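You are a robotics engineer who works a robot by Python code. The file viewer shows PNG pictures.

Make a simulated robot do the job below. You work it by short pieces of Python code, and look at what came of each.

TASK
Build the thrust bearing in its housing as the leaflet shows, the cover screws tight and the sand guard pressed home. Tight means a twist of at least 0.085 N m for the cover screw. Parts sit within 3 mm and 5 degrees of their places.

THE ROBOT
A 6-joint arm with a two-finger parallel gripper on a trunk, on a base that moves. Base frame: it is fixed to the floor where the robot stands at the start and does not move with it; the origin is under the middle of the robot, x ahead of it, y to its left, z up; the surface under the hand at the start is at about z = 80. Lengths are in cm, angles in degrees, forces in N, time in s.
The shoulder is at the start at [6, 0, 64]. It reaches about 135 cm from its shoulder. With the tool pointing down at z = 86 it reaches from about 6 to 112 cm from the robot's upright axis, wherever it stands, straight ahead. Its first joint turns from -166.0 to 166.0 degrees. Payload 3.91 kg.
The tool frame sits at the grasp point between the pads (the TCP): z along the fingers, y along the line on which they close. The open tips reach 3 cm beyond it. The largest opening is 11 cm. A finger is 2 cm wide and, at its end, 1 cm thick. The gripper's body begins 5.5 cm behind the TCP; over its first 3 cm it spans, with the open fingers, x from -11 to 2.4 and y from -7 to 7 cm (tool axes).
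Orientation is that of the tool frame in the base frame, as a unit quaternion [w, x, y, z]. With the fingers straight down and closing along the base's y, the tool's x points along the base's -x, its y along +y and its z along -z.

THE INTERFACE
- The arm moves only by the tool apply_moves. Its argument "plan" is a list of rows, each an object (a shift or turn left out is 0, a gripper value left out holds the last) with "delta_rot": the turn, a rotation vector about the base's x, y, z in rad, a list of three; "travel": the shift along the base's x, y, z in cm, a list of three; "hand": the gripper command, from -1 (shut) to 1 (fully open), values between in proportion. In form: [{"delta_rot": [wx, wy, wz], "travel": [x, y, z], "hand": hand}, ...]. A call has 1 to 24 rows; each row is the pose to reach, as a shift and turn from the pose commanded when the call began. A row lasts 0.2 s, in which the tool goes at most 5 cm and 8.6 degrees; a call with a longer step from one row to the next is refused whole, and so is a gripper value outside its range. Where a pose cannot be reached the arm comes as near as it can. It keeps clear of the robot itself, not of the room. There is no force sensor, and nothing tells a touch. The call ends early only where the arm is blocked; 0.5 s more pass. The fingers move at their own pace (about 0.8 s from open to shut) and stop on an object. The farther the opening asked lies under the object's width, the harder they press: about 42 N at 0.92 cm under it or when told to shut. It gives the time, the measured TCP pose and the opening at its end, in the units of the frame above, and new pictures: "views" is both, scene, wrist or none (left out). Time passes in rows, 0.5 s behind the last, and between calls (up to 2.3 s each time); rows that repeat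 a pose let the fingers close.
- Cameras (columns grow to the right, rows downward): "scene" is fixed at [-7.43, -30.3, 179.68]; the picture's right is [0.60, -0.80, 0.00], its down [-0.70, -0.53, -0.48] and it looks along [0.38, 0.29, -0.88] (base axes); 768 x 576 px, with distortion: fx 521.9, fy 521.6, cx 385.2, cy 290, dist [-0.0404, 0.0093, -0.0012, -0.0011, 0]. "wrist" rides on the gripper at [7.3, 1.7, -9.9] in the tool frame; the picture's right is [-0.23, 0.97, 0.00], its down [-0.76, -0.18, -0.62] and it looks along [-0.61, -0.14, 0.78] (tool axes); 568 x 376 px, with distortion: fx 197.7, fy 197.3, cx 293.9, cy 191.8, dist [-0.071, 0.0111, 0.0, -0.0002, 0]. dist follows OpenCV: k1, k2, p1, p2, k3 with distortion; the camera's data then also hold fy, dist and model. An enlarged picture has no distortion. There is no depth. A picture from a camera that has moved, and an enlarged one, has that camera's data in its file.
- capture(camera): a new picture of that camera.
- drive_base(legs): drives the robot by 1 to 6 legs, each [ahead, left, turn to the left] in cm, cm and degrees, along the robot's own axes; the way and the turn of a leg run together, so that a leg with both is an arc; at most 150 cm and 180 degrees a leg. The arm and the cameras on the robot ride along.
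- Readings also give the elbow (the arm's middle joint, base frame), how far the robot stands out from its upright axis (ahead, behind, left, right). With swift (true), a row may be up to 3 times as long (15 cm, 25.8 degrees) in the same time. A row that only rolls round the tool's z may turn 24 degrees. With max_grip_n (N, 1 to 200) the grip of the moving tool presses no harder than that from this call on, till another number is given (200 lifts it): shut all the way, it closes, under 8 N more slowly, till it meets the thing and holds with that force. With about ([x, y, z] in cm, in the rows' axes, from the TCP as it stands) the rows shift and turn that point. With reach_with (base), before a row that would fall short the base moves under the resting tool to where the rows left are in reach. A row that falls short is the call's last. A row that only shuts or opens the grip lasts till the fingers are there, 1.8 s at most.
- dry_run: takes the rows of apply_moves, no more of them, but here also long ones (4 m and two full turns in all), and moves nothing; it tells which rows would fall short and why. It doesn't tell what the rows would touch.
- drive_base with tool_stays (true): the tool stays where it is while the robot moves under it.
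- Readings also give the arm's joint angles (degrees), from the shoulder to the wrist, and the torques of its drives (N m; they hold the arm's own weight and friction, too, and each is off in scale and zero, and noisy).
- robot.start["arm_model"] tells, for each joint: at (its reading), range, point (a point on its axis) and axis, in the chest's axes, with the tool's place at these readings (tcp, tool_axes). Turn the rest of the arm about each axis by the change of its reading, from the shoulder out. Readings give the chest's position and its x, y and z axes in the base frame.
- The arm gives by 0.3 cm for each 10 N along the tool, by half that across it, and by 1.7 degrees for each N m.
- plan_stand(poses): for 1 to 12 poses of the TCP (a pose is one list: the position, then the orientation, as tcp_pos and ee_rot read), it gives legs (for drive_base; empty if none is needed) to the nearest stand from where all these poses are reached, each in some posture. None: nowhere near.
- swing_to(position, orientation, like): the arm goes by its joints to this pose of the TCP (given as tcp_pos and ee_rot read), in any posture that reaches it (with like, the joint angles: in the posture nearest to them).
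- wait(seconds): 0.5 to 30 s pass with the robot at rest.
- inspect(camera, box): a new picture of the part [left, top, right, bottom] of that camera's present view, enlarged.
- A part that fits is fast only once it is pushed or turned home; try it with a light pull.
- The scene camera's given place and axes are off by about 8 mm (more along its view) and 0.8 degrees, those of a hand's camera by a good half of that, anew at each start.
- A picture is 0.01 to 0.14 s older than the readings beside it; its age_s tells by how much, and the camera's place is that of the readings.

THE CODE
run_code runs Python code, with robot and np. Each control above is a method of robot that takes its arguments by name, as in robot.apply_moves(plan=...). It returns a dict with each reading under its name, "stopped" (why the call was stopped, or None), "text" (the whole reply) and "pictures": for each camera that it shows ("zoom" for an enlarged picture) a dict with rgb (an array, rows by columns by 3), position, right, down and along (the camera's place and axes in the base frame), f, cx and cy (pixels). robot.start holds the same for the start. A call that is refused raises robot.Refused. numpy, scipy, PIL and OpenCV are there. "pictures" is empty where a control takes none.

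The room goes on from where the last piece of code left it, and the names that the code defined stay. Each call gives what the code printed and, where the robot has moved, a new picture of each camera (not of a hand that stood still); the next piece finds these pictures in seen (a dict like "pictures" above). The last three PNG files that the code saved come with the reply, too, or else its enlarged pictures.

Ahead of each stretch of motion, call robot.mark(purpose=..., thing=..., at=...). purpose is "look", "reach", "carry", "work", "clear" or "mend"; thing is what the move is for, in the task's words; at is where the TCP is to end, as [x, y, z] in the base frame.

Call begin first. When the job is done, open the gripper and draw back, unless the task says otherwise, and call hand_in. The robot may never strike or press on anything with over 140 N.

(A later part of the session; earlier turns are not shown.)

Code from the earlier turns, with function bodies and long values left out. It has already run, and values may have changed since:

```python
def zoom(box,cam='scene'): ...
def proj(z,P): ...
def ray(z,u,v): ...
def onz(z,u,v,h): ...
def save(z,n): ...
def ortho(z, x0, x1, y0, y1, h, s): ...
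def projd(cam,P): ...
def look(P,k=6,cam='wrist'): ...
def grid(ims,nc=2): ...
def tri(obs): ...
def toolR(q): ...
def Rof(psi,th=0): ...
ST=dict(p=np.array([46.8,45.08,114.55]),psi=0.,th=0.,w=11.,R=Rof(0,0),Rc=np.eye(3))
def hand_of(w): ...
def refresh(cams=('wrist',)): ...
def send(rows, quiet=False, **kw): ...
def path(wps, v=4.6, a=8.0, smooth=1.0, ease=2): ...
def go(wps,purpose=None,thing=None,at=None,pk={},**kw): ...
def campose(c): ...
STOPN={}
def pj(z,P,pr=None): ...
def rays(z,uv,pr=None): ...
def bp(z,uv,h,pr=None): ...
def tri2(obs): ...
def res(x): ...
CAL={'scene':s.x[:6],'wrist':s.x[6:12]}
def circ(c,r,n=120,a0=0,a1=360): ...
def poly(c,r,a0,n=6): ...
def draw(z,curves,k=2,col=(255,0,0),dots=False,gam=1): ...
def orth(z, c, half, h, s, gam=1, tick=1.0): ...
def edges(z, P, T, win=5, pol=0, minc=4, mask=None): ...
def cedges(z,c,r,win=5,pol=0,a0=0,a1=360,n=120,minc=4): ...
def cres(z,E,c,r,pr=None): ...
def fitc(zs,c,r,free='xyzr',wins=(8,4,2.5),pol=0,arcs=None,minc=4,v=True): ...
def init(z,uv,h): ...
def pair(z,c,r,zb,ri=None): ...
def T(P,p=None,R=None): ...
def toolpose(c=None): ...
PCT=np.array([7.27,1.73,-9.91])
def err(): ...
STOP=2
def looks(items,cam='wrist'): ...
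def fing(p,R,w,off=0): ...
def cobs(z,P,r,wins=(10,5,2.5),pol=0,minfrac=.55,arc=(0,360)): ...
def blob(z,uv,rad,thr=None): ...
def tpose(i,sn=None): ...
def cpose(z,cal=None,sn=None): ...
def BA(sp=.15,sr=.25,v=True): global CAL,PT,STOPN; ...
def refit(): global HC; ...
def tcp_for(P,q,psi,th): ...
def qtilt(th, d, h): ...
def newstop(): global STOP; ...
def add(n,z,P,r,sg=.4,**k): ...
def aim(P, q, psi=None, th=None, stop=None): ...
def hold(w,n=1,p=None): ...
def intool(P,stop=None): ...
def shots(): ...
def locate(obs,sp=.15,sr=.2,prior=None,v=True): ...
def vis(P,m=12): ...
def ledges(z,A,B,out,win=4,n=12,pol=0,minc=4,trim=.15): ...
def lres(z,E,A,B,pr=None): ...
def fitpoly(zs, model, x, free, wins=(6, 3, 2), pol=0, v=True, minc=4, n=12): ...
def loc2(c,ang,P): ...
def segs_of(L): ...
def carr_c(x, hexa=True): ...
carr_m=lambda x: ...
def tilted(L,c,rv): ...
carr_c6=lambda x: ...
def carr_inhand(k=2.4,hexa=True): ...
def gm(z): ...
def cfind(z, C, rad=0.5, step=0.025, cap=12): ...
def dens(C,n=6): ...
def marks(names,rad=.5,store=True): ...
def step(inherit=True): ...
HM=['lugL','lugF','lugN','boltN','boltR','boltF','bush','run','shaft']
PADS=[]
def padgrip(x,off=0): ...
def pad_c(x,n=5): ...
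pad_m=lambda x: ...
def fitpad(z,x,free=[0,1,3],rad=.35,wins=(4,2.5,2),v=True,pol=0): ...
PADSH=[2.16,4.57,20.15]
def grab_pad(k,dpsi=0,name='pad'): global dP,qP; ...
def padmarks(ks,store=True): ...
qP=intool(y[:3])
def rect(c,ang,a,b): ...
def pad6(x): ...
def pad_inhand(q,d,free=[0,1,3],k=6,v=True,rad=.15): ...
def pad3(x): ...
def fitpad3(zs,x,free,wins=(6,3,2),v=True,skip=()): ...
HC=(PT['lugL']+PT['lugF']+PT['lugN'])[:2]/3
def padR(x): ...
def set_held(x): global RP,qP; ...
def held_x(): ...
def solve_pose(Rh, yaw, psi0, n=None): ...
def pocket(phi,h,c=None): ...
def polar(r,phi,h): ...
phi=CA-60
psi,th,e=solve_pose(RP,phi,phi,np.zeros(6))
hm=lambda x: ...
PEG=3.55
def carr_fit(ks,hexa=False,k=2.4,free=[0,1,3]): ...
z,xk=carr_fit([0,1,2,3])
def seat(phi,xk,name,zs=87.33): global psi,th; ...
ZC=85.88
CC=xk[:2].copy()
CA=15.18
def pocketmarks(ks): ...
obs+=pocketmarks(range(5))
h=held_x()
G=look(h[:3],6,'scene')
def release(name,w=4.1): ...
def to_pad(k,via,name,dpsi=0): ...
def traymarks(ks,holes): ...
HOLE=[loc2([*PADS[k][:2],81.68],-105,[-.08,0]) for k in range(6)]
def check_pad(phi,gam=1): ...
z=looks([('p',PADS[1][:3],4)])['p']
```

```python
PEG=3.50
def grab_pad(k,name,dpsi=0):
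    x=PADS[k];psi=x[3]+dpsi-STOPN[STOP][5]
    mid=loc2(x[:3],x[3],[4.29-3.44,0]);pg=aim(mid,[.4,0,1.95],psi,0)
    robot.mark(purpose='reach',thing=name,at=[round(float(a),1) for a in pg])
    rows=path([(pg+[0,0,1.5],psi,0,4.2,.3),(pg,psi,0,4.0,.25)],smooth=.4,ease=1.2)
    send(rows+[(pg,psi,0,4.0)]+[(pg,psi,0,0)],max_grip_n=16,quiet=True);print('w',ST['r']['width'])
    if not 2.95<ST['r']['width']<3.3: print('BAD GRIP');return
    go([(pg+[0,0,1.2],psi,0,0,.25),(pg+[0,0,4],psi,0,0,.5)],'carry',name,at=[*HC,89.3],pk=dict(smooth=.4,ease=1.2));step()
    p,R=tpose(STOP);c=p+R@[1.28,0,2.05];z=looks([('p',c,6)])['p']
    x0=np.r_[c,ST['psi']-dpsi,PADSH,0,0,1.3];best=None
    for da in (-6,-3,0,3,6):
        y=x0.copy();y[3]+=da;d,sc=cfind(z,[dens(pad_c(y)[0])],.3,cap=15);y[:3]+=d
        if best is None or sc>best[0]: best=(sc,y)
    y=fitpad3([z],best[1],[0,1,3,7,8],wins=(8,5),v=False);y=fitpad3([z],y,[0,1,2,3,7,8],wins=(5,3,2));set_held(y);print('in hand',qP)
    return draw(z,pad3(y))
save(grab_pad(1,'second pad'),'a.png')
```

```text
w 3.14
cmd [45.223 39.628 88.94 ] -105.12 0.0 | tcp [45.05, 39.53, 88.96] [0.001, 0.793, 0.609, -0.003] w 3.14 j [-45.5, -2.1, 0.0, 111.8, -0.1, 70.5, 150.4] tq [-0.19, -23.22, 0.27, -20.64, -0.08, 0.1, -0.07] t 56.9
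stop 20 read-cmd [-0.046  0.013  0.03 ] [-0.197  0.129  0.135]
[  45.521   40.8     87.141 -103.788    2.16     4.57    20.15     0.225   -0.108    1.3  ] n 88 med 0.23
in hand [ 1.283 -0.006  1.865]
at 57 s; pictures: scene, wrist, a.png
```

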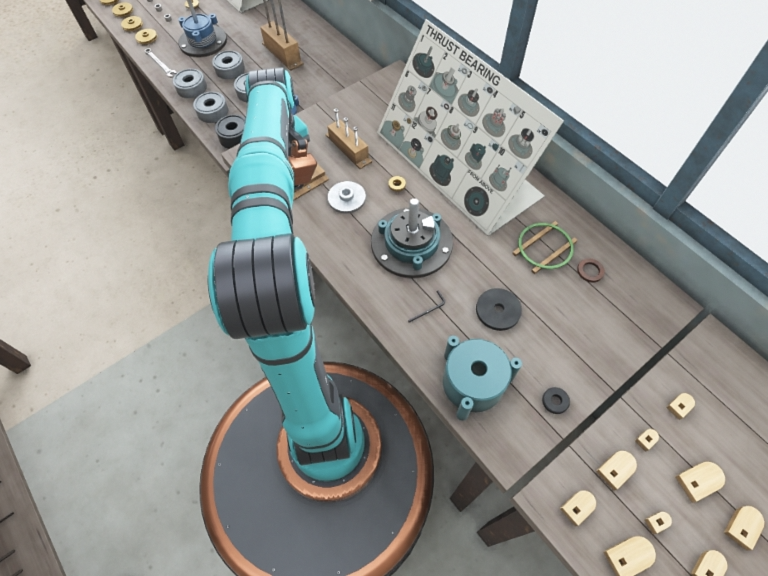

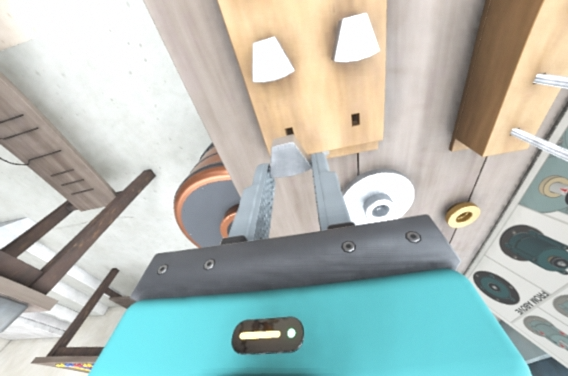

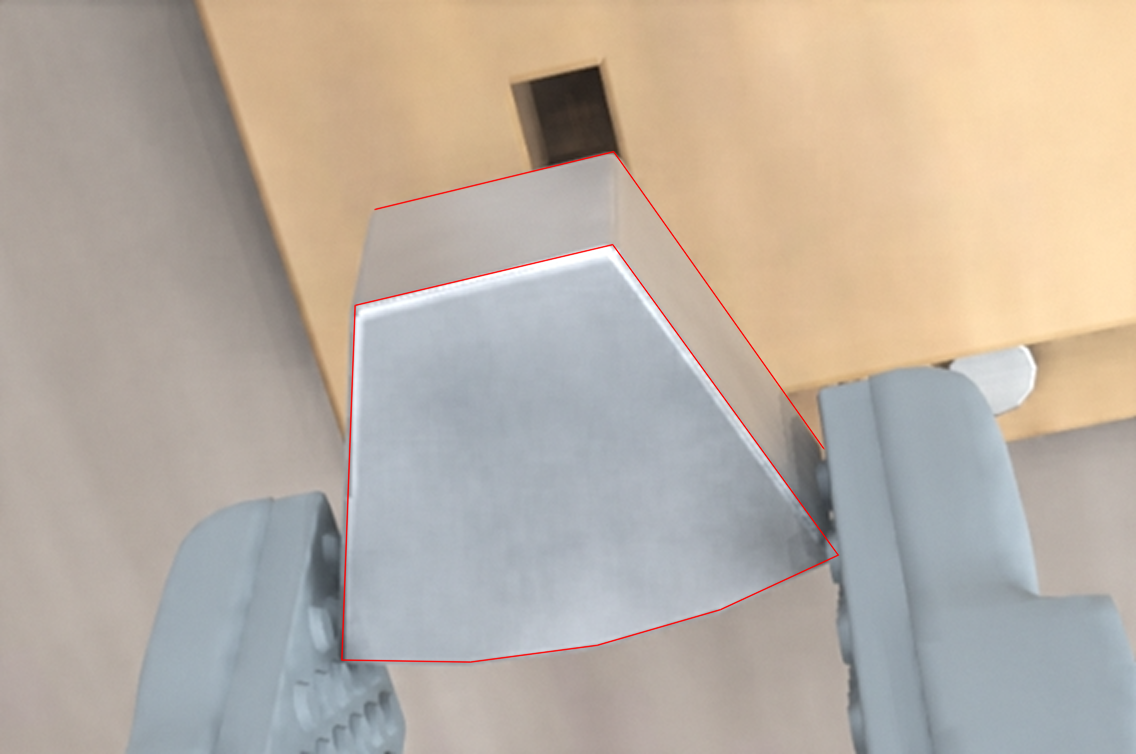

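```python
PLACED=[5]
def carry_pad(phi,via,name):
    global psi,th,xk
    psi,th,e=solve_pose(RP,phi,phi,np.zeros(6))
    c=np.r_[CC+PEG*np.array([np.cos(np.radians(phi)),np.sin(np.radians(phi))]),88.75]
    ph=tcp_for(c,qP,psi,th);out=np.array([np.cos(np.radians(phi)),np.sin(np.radians(phi)),0])
    go([(p,a,0,0) for p,a in via]+[(ph+[0,0,2.8]+.6*out,psi,th,0),(ph+[0,0,1.2],psi,th,0,.5),(ph,psi,th,0,.35)],'carry',name,at=ph-[0,0,1.5],pk=dict(smooth=.7));step(False)
    k=int(round((phi-CA)/60))%6;free=[i for i in range(6) if i not in PLACED and i!=k and i!=(k-1)%6]
    obs,V=marks(HM[:-1]);locate(obs,v=False);obs+=pocketmarks(free);locate(obs)
    h=held_x();print('pad',h[:4],h[7:9],'off',h[:3]-c)
    z=looks([('p',(h[:3]+[*HC,86])/2,2.2)])['p'];xk=np.r_[CC,ZC,CA,2.9,3.985,.342,1.653]
    z2=looks([('p',h[:3],5)])['p']
    return grid([draw(z,carr_c(xk)+pad3(h)),draw(z2,pad3(h))],1)
phi=CA
save(carry_pad(phi,[([47,34,93.5],-85),([54,18,94.5],-20)],'second pad'),'a.png')
```

```text
cmd [54.113  8.51  90.62 ] 13.97 -0.24 | tcp [53.9, 8.41, 90.61] [0.002, -0.121, 0.993, 0.002] w 3.14 j [-9.9, -9.5, 0.0, 117.2, 0.1, 71.9, -4.1] tq [-1.16, -15.98, 0.13, -20.48, -0.16, -0.23, 0.01] t 61.7
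stop 21 read-cmd [-0.253 -0.134 -0.018] [ 0.162  0.141 -0.133]
marks [('lugL', [0.18, 0.0]), ('boltR', [0.15, 0.05]), ('boltF', [0.15, 0.03]), ('bush', [0.13, 0.0]), ('run', [0.13, -0.05])]
pockets 4
located [-0.13  -0.046  0.021  0.093  0.163 -0.002] res px [0.4 0.6 0.3 0.5 0.2 0.4 0.1 0.3 0.5]
pad [52.741  8.153 88.774 15.178] [0.094 0.163] off [-0.135 -0.043  0.024]
at 62 s; pictures: scene, wrist, a.png
```

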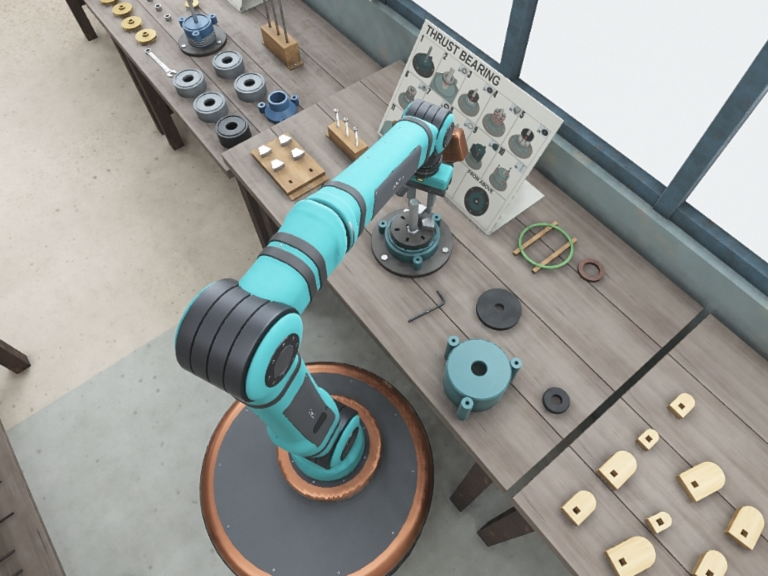

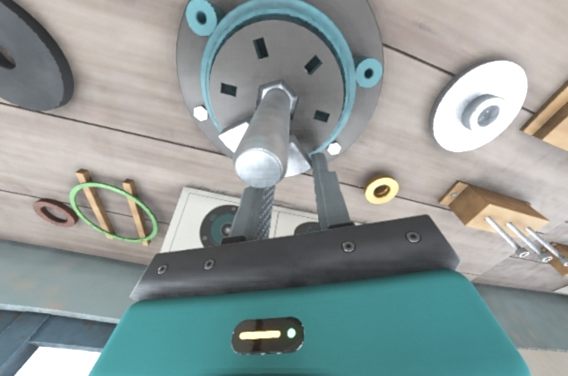

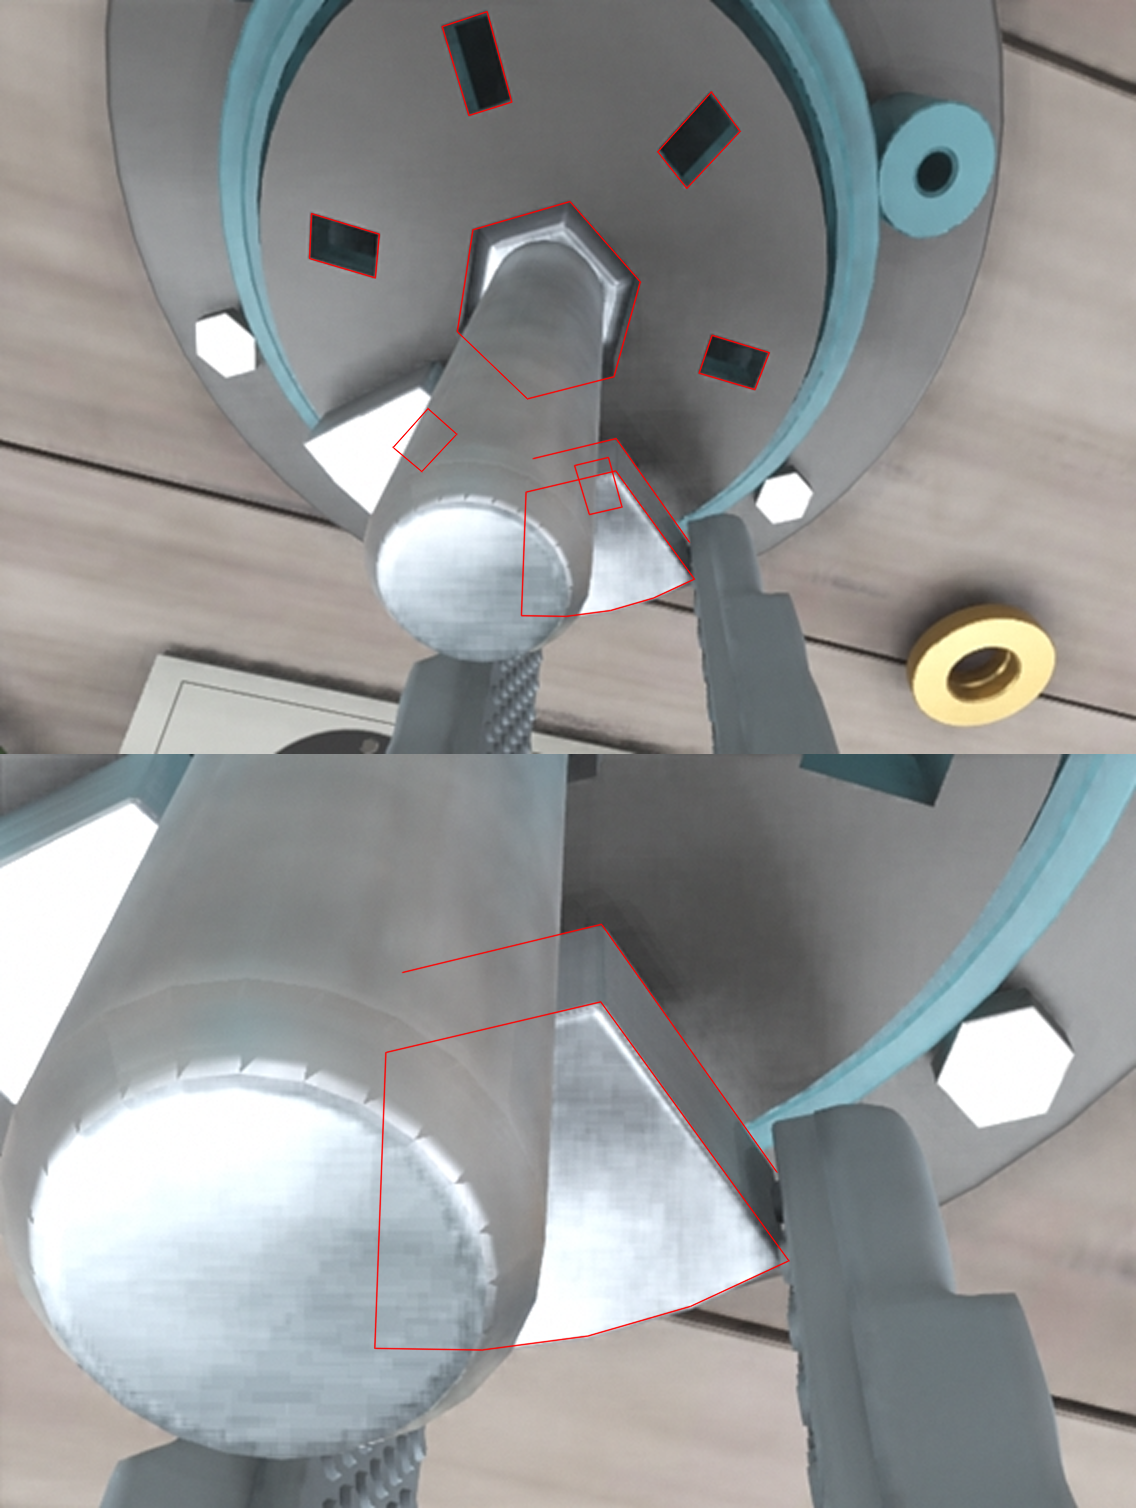

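```python
def seat(phi,name,zs=87.22):
    global psi,th
    psi,th,e=solve_pose(RP,phi,ST['psi'])
    c=np.r_[CC+PEG*np.array([np.cos(np.radians(phi)),np.sin(np.radians(phi))]),zs]
    p2=aim(c,qP,psi,th);print('shift',p2-ST['p'],psi,th)
    p1=p2.copy();p1[2]=ST['p'][2]-.25
    go([(p1,psi,th,0,.06),(p2,psi,th,0,.12)],'carry',name,pk=dict(smooth=.2,ease=1));pr=step()
    return seated(phi,c,pr)
def seated(phi,c,pr):
    k=int(round((phi-CA)/60))%6;free=[i for i in range(6) if i not in PLACED and i!=k and i!=(k-1)%6]
    obs,V=marks(HM[:-1],rad=.35);locate(obs+pocketmarks(free),prior=pr)
    h=held_x();d=h[:3]-c;u=np.array([np.cos(np.radians(phi)),np.sin(np.radians(phi))])
    print('pad',h[:4],'off radial %.3f tang %.3f z %.3f'%(d[:2]@u,d[1]*u[0]-d[0]*u[1],d[2]))
    z=looks([('p',h[:3],5)])['p'];G=look(c,6,'scene')
    return grid([draw(z,pad3(h),1),draw(G,pad3(h),1.5)[250:627,280:848]],2)
save(seat(phi,'second pad'),'a.png')
```

```text
shift [ 0.131  0.042 -1.551] 13.96969204720451 -0.3795132055913219
cmd [54.244  8.552 89.069] 13.97 -0.38 | tcp [54.05, 8.41, 89.09] [0.001, -0.121, 0.993, 0.002] w 3.14 j [-9.9, -9.0, 0.0, 118.4, 0.1, 70.3, -4.1] tq [-0.86, -15.68, 0.03, -20.47, -0.07, -0.11, -0.07] t 63.1
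stop 22 read-cmd [-0.25  -0.147  0.035] [ 0.112  0.189 -0.12 ]
marks [('lugL', [0.0, -0.05]), ('boltR', [0.0, 0.03]), ('boltF', [-0.02, -0.02]), ('bush', [-0.02, -0.05]), ('run', [-0.02, -0.1])]
pockets 4
located [-0.119 -0.044  0.083  0.101  0.286  0.004] res px [0.4 0.7 0.3 0.6 0.3 0.7 1.6 0.8 0.3]
pad [52.884  8.198 87.284 15.186] off radial 0.007 tang 0.000 z 0.064
at 63 s; pictures: scene, wrist, a.png
```

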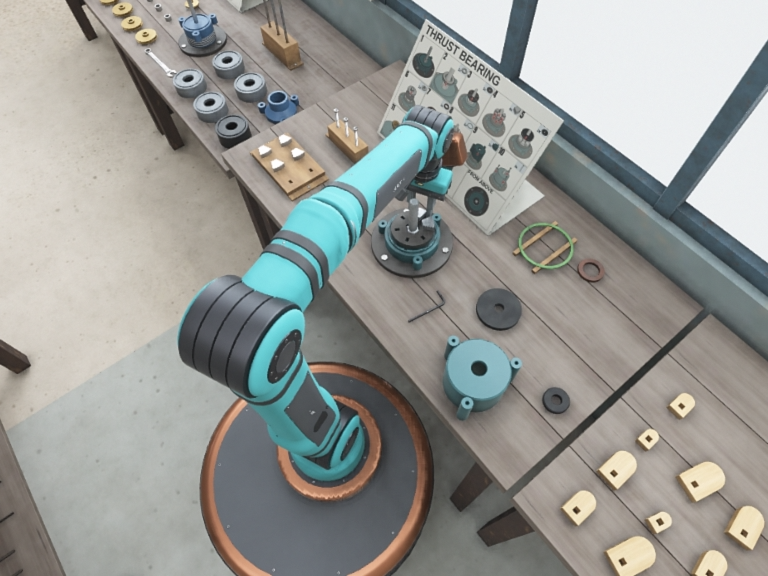

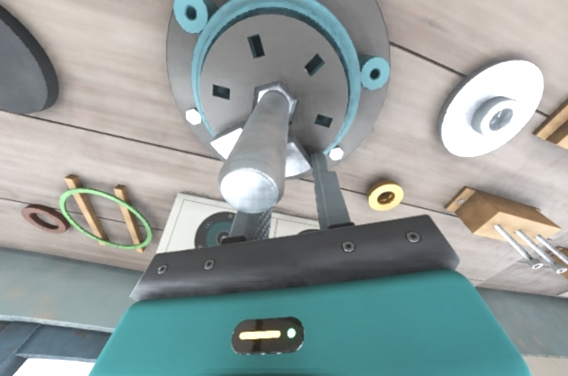

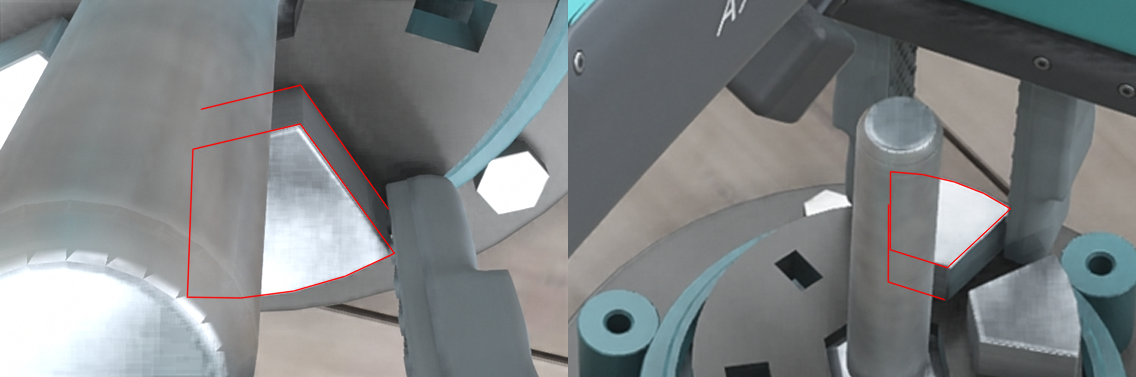

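```python
PLACED.append(0)
release('second pad')
to_pad(2,[(polar(6.5,25,94),8),([54,22,94.5],-45),([53,36,93],-95)],'third pad')
im1=check_pad(CA)
locate(traymarks([2,3,4,5],[0,1]),sp=.12,sr=.2)
z=looks([('p',PADS[2][:3],4)])['p'];save(grid([draw(z,pad_c(PADS[2])+fing(*tpose(STOP),4.4)),im1]),'a.png')
```

```text
cmd [52.506 43.777 87.211] -105.0 0.0 | tcp [52.32, 43.53, 87.3] [0.002, 0.791, 0.611, 0.0] w 4.3 j [-43.5, 5.7, 0.0, 104.9, -0.4, 69.3, 148.3] tq [-1.04, -29.19, 0.29, -20.05, -0.21, 0.05, -0.02] t 69.1
stop 23 read-cmd [-0.081 -0.067 -0.045] [-0.117 -0.288  0.242]
[52.874  8.153 87.3   14.669  2.16   4.57  20.15 ] n 48 med 0.08
r 3.485963725559787 ang 14.497215398801972
hole 0 [0.042 0.19 ] [0.544 0.348] 19.6
hole 1 [-0.098 -0.29 ] [0.546 0.311] 1.9
located [-0.072 -0.122  0.065 -0.058 -0.115  0.235] res px [0.7 1.1 0.6 0.5 1.4]
at 69 s; pictures: scene, wrist
```

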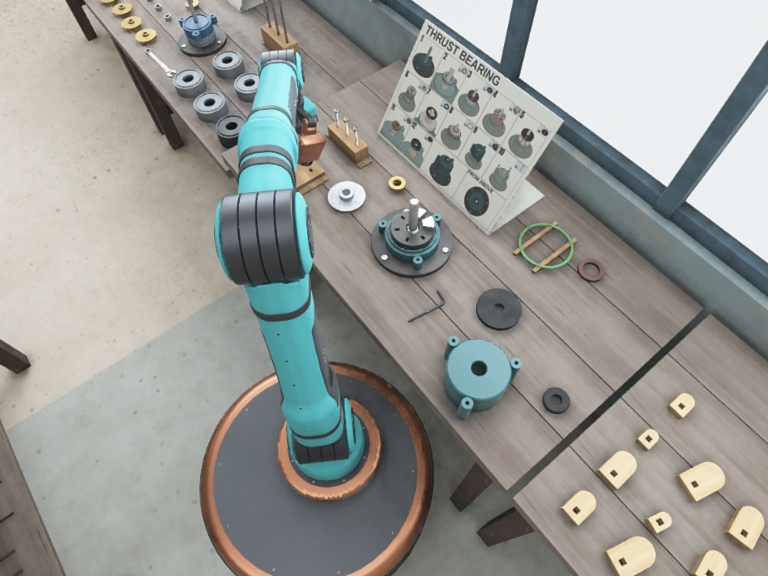

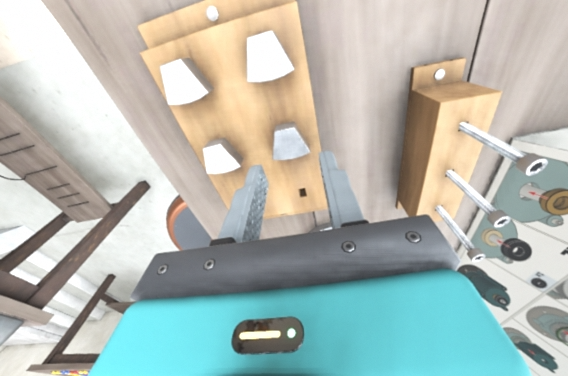

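```python
save(im1,'b.png')
save(grab_pad(2,'third pad'),'a.png')
```

```text
w 3.13
cmd [52.574 43.902 88.946] -105.24 0.0 | tcp [52.45, 43.7, 89.0] [0.003, 0.794, 0.607, -0.003] w 3.13 j [-43.5, 5.5, 0.0, 103.2, -0.4, 71.5, 148.8] tq [-1.0, -30.64, 0.19, -20.7, -0.14, 0.12, -0.05] t 72.7
stop 24 read-cmd [-0.03  -0.117 -0.03 ] [-0.338 -0.049 -0.042]
[  52.852   44.995   87.185 -105.153    2.16     4.57    20.15     0.42     0.08     1.3  ] n 88 med 0.33
in hand [1.265 0.019 1.826]
at 73 s; pictures: scene, wrist, b.png, a.png
```

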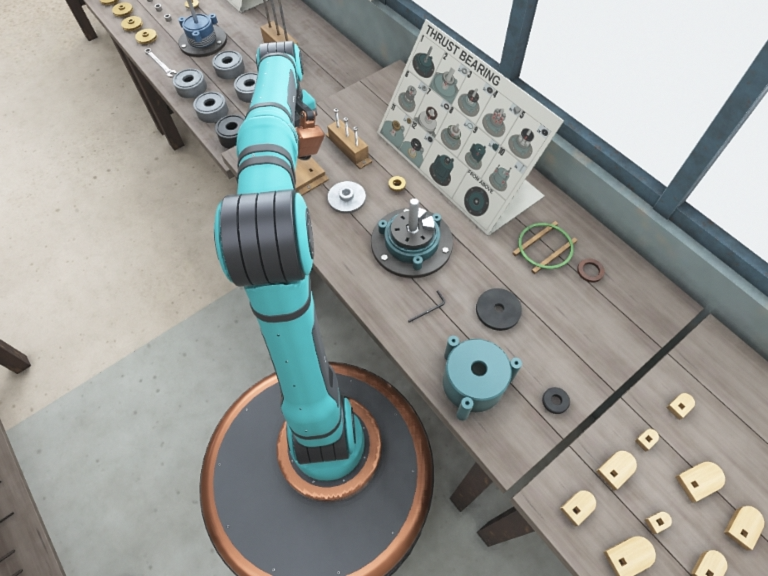

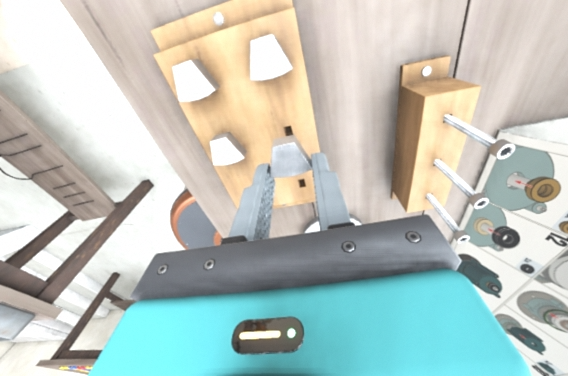

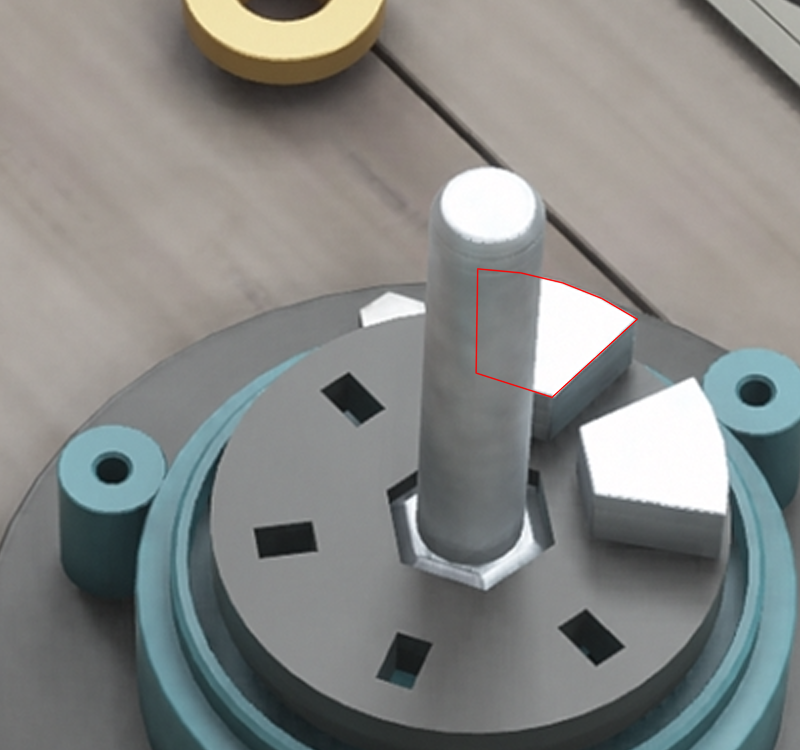

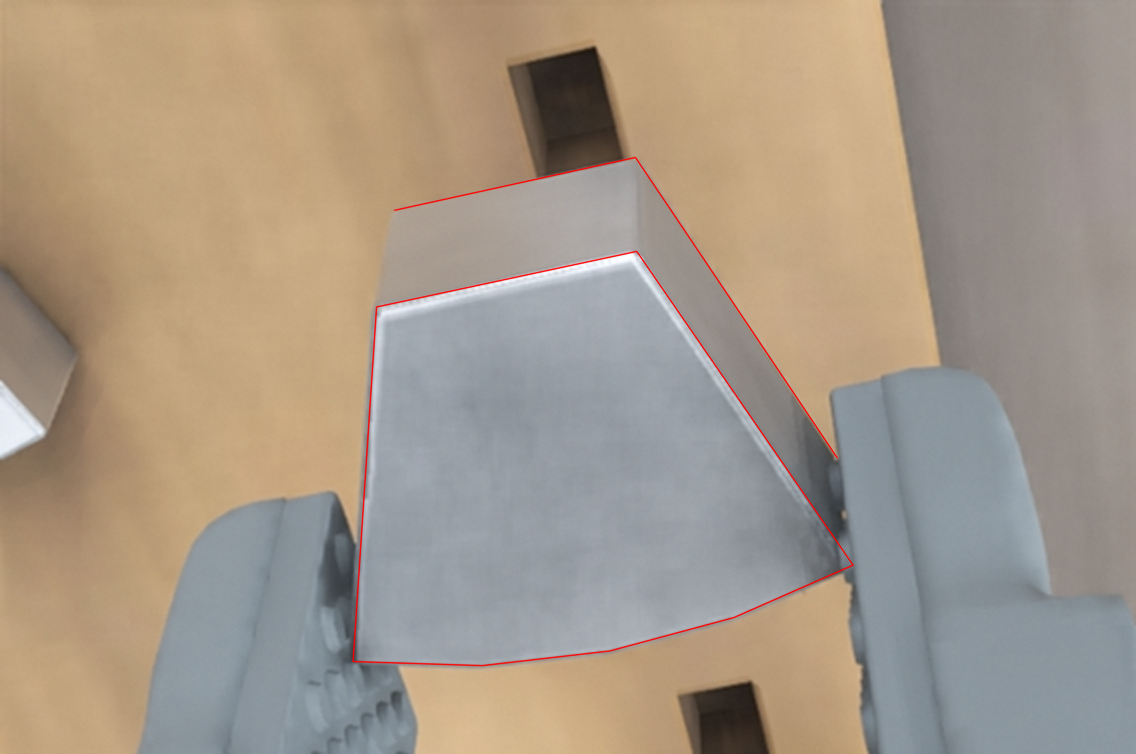

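```python
def ray_z(q,z):
    c=PCT+CAL['wrist'][:3];return c+(q-c)*(z-c[2])/(q[2]-c[2])
qP=ray_z(qP,1.87)
phi=CA+60
save(carry_pad(phi,[([52.5,39,93.5],-75),([51.5,20,94.5],45)],'third pad'),'a.png')
```

```text
cmd [50.716 11.848 90.629] 75.33 -0.41 | tcp [50.59, 11.65, 90.74] [0.002, -0.61, 0.792, 0.005] w 3.13 j [-14.5, -11.9, 0.0, 119.2, 0.5, 72.6, -60.8] tq [-0.49, -12.73, 0.09, -20.57, -0.01, -0.15, -0.09] t 79.9
stop 25 read-cmd [-0.061 -0.244  0.014] [ 0.031  0.38  -0.248]
marks [('lugL', [0.08, 0.0]), ('lugF', [0.03, 0.1]), ('boltN', [0.13, 0.03])]
pockets 3
located [-0.009 -0.067  0.07  -0.135  0.445 -0.078] res px [0.2 0.2 0.  0.6 1.1 0.2]
pad [50.369 10.592 88.826 75.102] [-0.214  0.144] off [-0.025 -0.071  0.076]
at 80 s; pictures: scene, wrist, a.png
```

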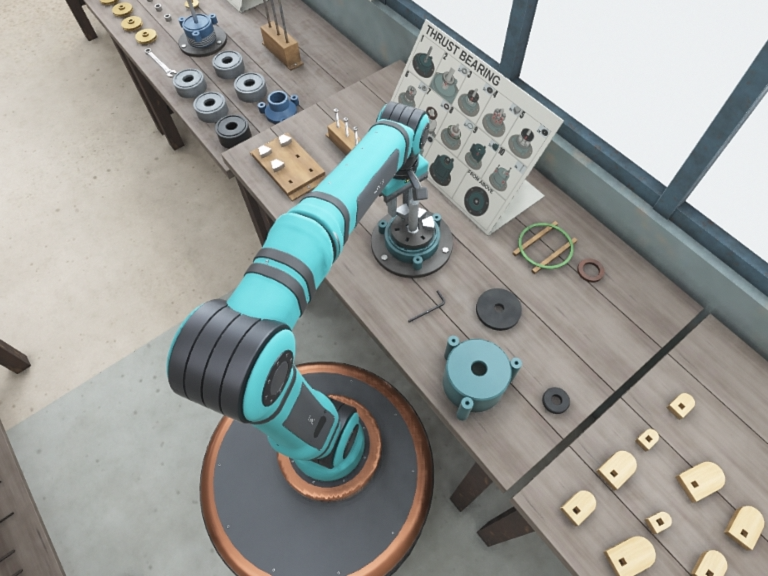

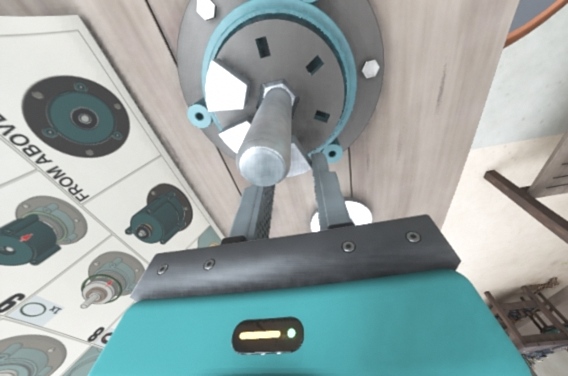

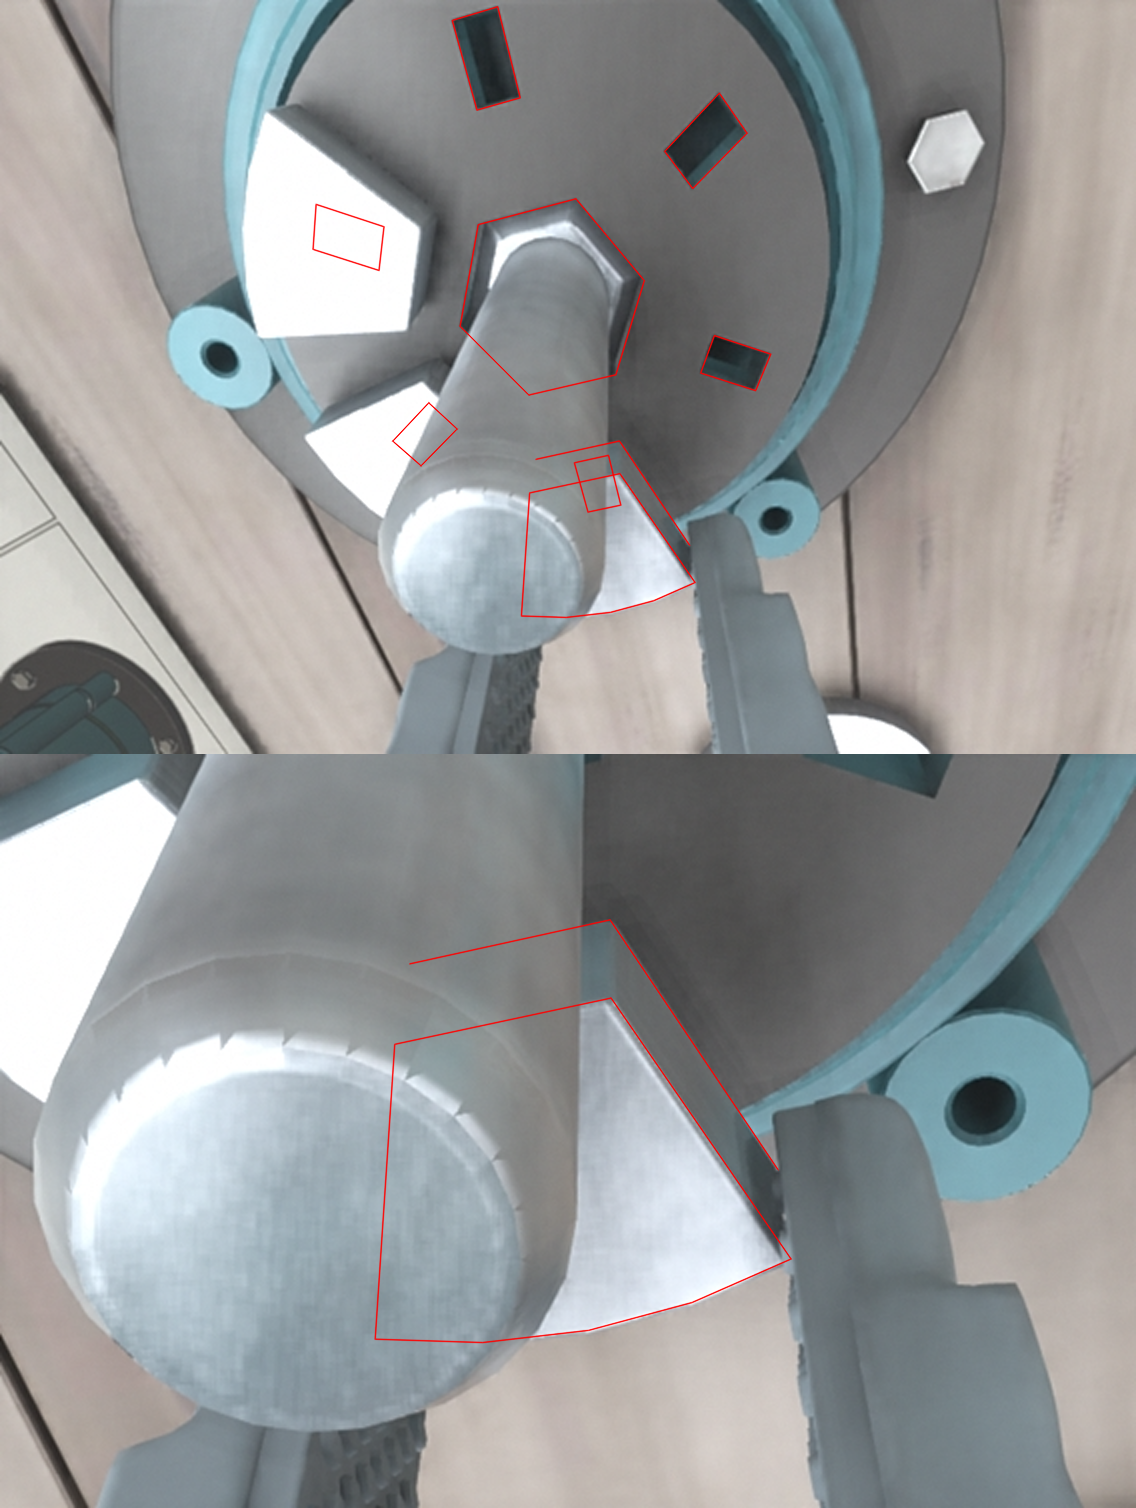

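```python
def placed_fit(k,v=True):
    ph_=CA+60*k;c=np.r_[CC+PEG*np.array([np.cos(np.radians(ph_)),np.sin(np.radians(ph_))]),87.2]
    z=looks([('p',c,4)])['p'];x=np.r_[c,ph_,PADSH];d,sc=cfind(z,[dens(pad_c(x)[0])],.25,cap=30);x[:3]+=d
    G=look([*HC,87],6,'scene');PV.setdefault(k,[]).append(z)
    x=fitpoly(PV[k],pad_m,x,[0,1,2,3] if len(PV[k])>1 else [0,1,3],wins=(4,2.5,2),pol=-1,v=False)
    print('pad',k,x[:4],'r %.3f ang %.2f'%(np.linalg.norm(x[:2]-CC),np.degrees(np.arctan2(*(x[:2]-CC)[::-1]))))
PV={5:[look([*HC,87],6,'scene')]}
placed_fit(5)
save(seat(phi,'third pad'),'a.png')
```

```text
pad 5 [ 51.999   4.788  87.166 315.021] r 3.530 ang -44.91
shift [ 0.022  0.064 -1.6  ] 75.41341737980568 -0.6534985035855256
cmd [50.738 11.912 89.028] 75.41 -0.65 | tcp [50.57, 11.84, 89.13] [0.005, -0.611, 0.792, 0.002] w 3.13 j [-14.6, -11.7, 0.0, 120.8, 0.6, 70.4, -60.8] tq [-1.47, -12.65, 0.24, -19.09, 0.18, 0.12, -0.04] t 81.3
stop 26 read-cmd [-0.17  -0.127  0.148] [ 0.004 -0.037 -0.243]
marks [('lugF', [-0.02, -0.02]), ('boltN', [0.0, -0.02])]
pockets 3
located [-0.072 -0.032  0.091 -0.174  0.072 -0.106] res px [0.  0.2 0.3 0.3 0.3]
pad [50.342 10.697 87.239 75.152] off radial 0.020 tang 0.058 z 0.019
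at 81 s; pictures: scene, wrist, a.png
```

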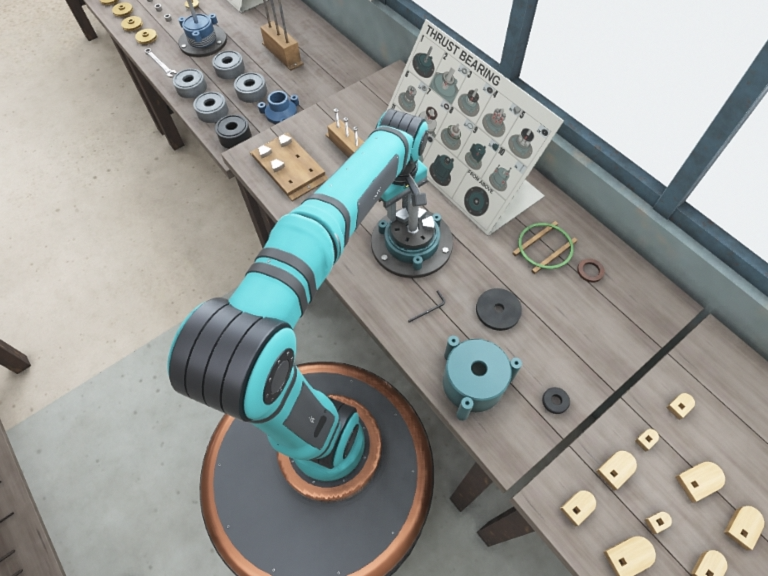

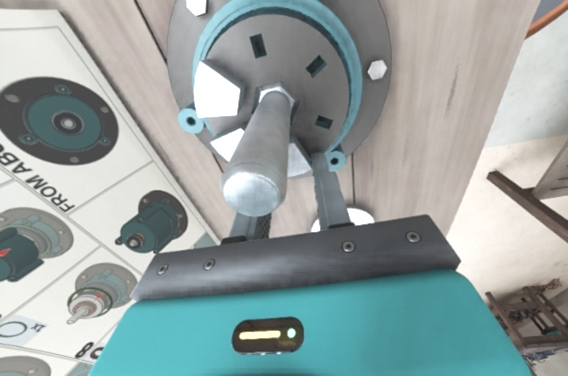

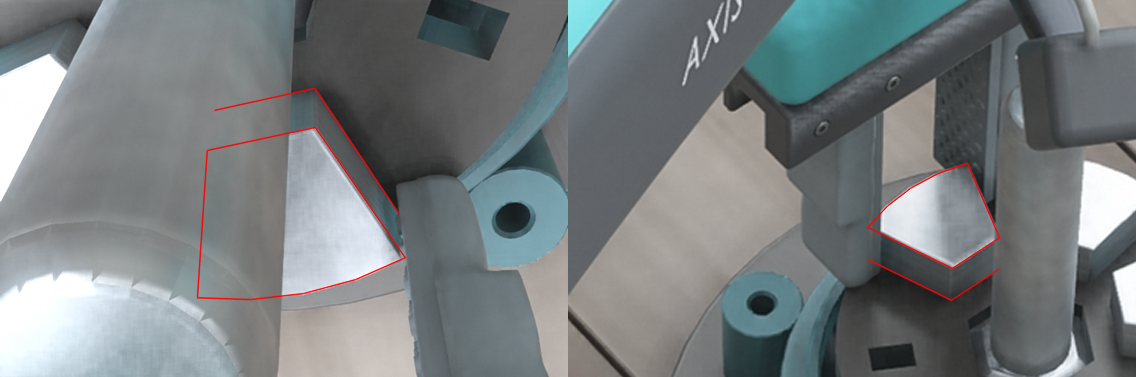

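```python
PLACED.append(1);PEG=3.51
release('third pad')
to_pad(3,[(polar(6.8,77,94),60),([48,38,93.5],-85)],'fourth pad')
save(check_pad(CA+60),'b.png')
locate(traymarks([3,4,5],[1,2]),sp=.12,sr=.2)
z=looks([('p',PADS[3][:3],4)])['p'];save(draw(z,pad_c(PADS[3])+fing(*tpose(STOP),4.4),1),'a.png')
```

```text
cmd [46.729 45.325 87.211] -105.0 0.0 | tcp [46.54, 45.38, 87.25] [0.0, 0.793, 0.61, -0.001] w 4.33 j [-48.2, 3.2, 0.0, 107.9, 0.0, 68.9, 153.2] tq [-0.96, -26.99, 0.1, -19.45, -0.08, 0.0, -0.07] t 88.3
stop 27 read-cmd [-0.171 -0.035 -0.044] [-0.042  0.033 -0.031]
[50.324 10.687 87.3   75.098  2.16   4.57  20.15 ] n 84 med 0.15
r 3.5053426708505593 ang 76.38182117413275
hole 1 [-0.022 -0.02 ] [0.545 0.347] 20.0
hole 2 [ 0.006 -0.012] [0.547 0.348] 19.9
located [ 0.002  0.042  0.057  0.026 -0.006 -0.021] res px [0.4 0.3 2.2 1.3]
at 88 s; pictures: scene, wrist, b.png, a.png
```

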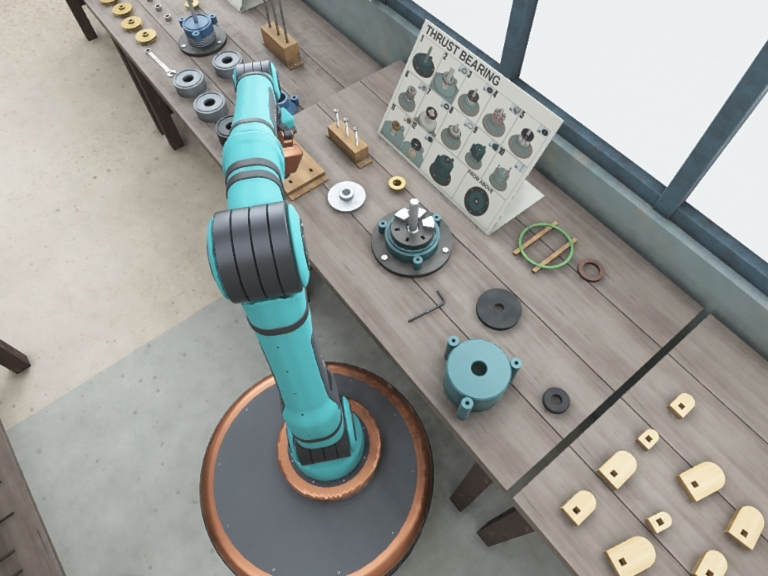

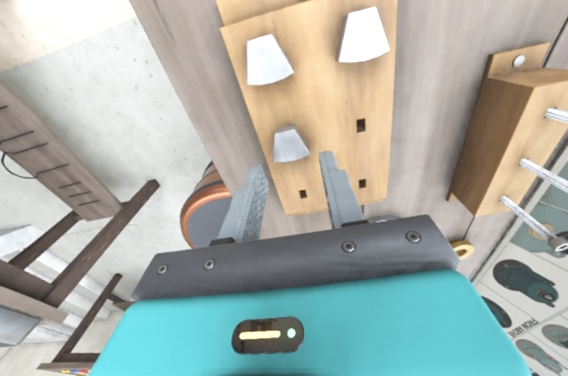

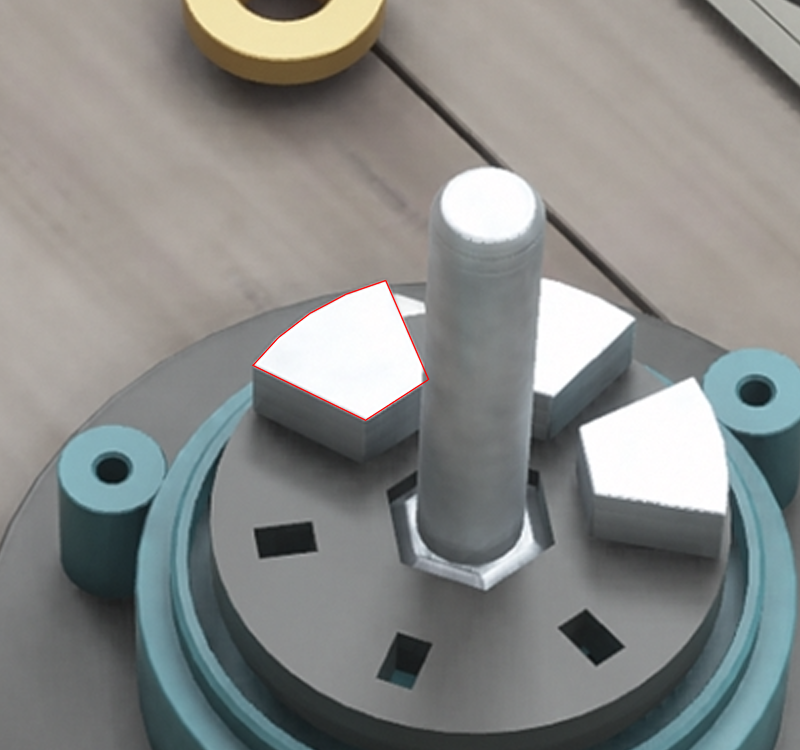

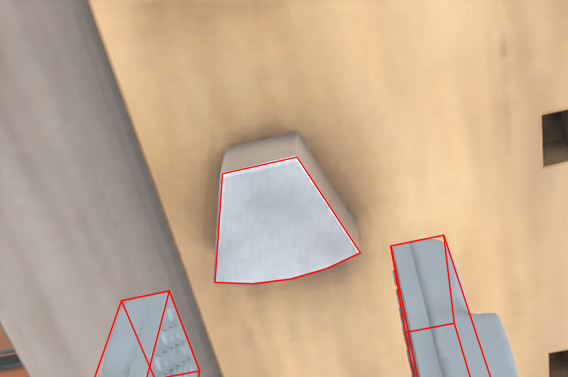

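```python
save(grab_pad(3,'fourth pad'),'a.png')
```

```text
w 3.12
cmd [46.727 45.282 88.954] -104.98 0.0 | tcp [46.58, 45.33, 89.02] [0.0, 0.793, 0.609, -0.003] w 3.12 j [-48.2, 2.7, 0.0, 106.6, 0.0, 70.9, 153.1] tq [-0.3, -27.82, 0.03, -20.16, -0.05, -0.01, -0.04] t 92.0
stop 28 read-cmd [-0.048 -0.018 -0.099] [-0.118  0.178 -0.003]
[  47.09    46.641   87.214 -104.501    2.16     4.57    20.15     0.301    0.252    1.3  ] n 87 med 0.3
in hand [1.365 0.008 1.798]
at 92 s; pictures: scene, wrist, a.png
```

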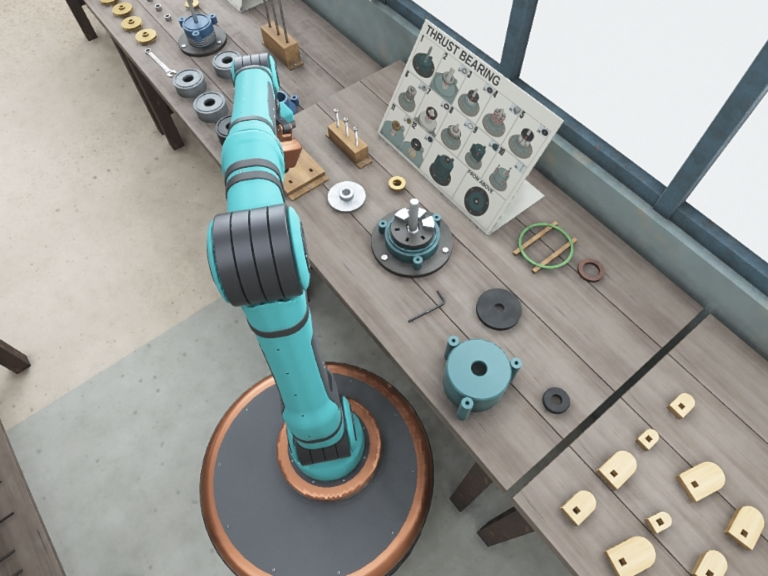

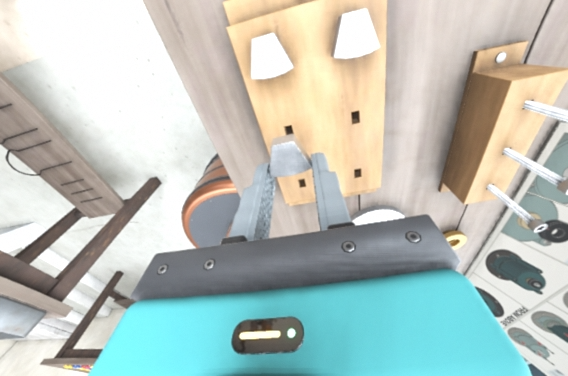

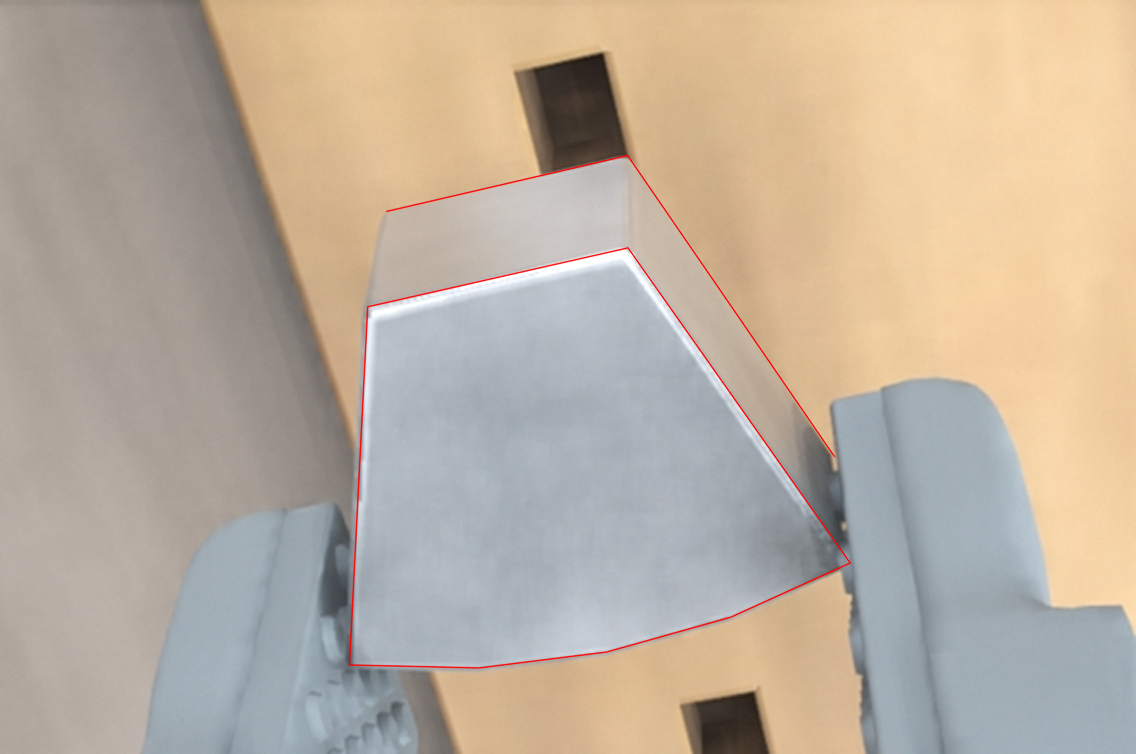

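```python
qP=ray_z(qP,1.86)
phi=CA+120
save(carry_pad(phi,[([46.5,42,93.5],-78),([45,16,94.5],108)],'fourth pad'),'a.png')
```

```text
cmd [46.076 10.694 90.615] 134.68 -0.2 | tcp [45.91, 10.49, 90.56] [0.001, 0.923, -0.384, -0.004] w 3.12 j [-14.7, -16.5, 0.0, 123.2, 0.2, 73.8, -120.2] tq [-0.29, -7.76, -0.02, -20.53, 0.08, -0.07, -0.11] t 99.9
stop 29 read-cmd [-0.051 -0.244  0.079] [-0.254  0.392  0.096]
marks [('lugN', [0.03, 0.13]), ('boltN', [0.03, 0.13]), ('boltF', [0.08, 0.1]), ('bush', [0.15, 0.18]), ('run', [0.1, 0.18])]
pockets 2
located [ 0.037 -0.075  0.018 -0.236  0.444  0.232] res px [0.3 0.9 0.4 0.4 0.5 0.2 0.5]
pad [ 47.035   9.675  88.765 135.412] [-0.011  0.217] off [ 0.027 -0.079  0.015]
at 100 s; pictures: scene, wrist, a.png
```

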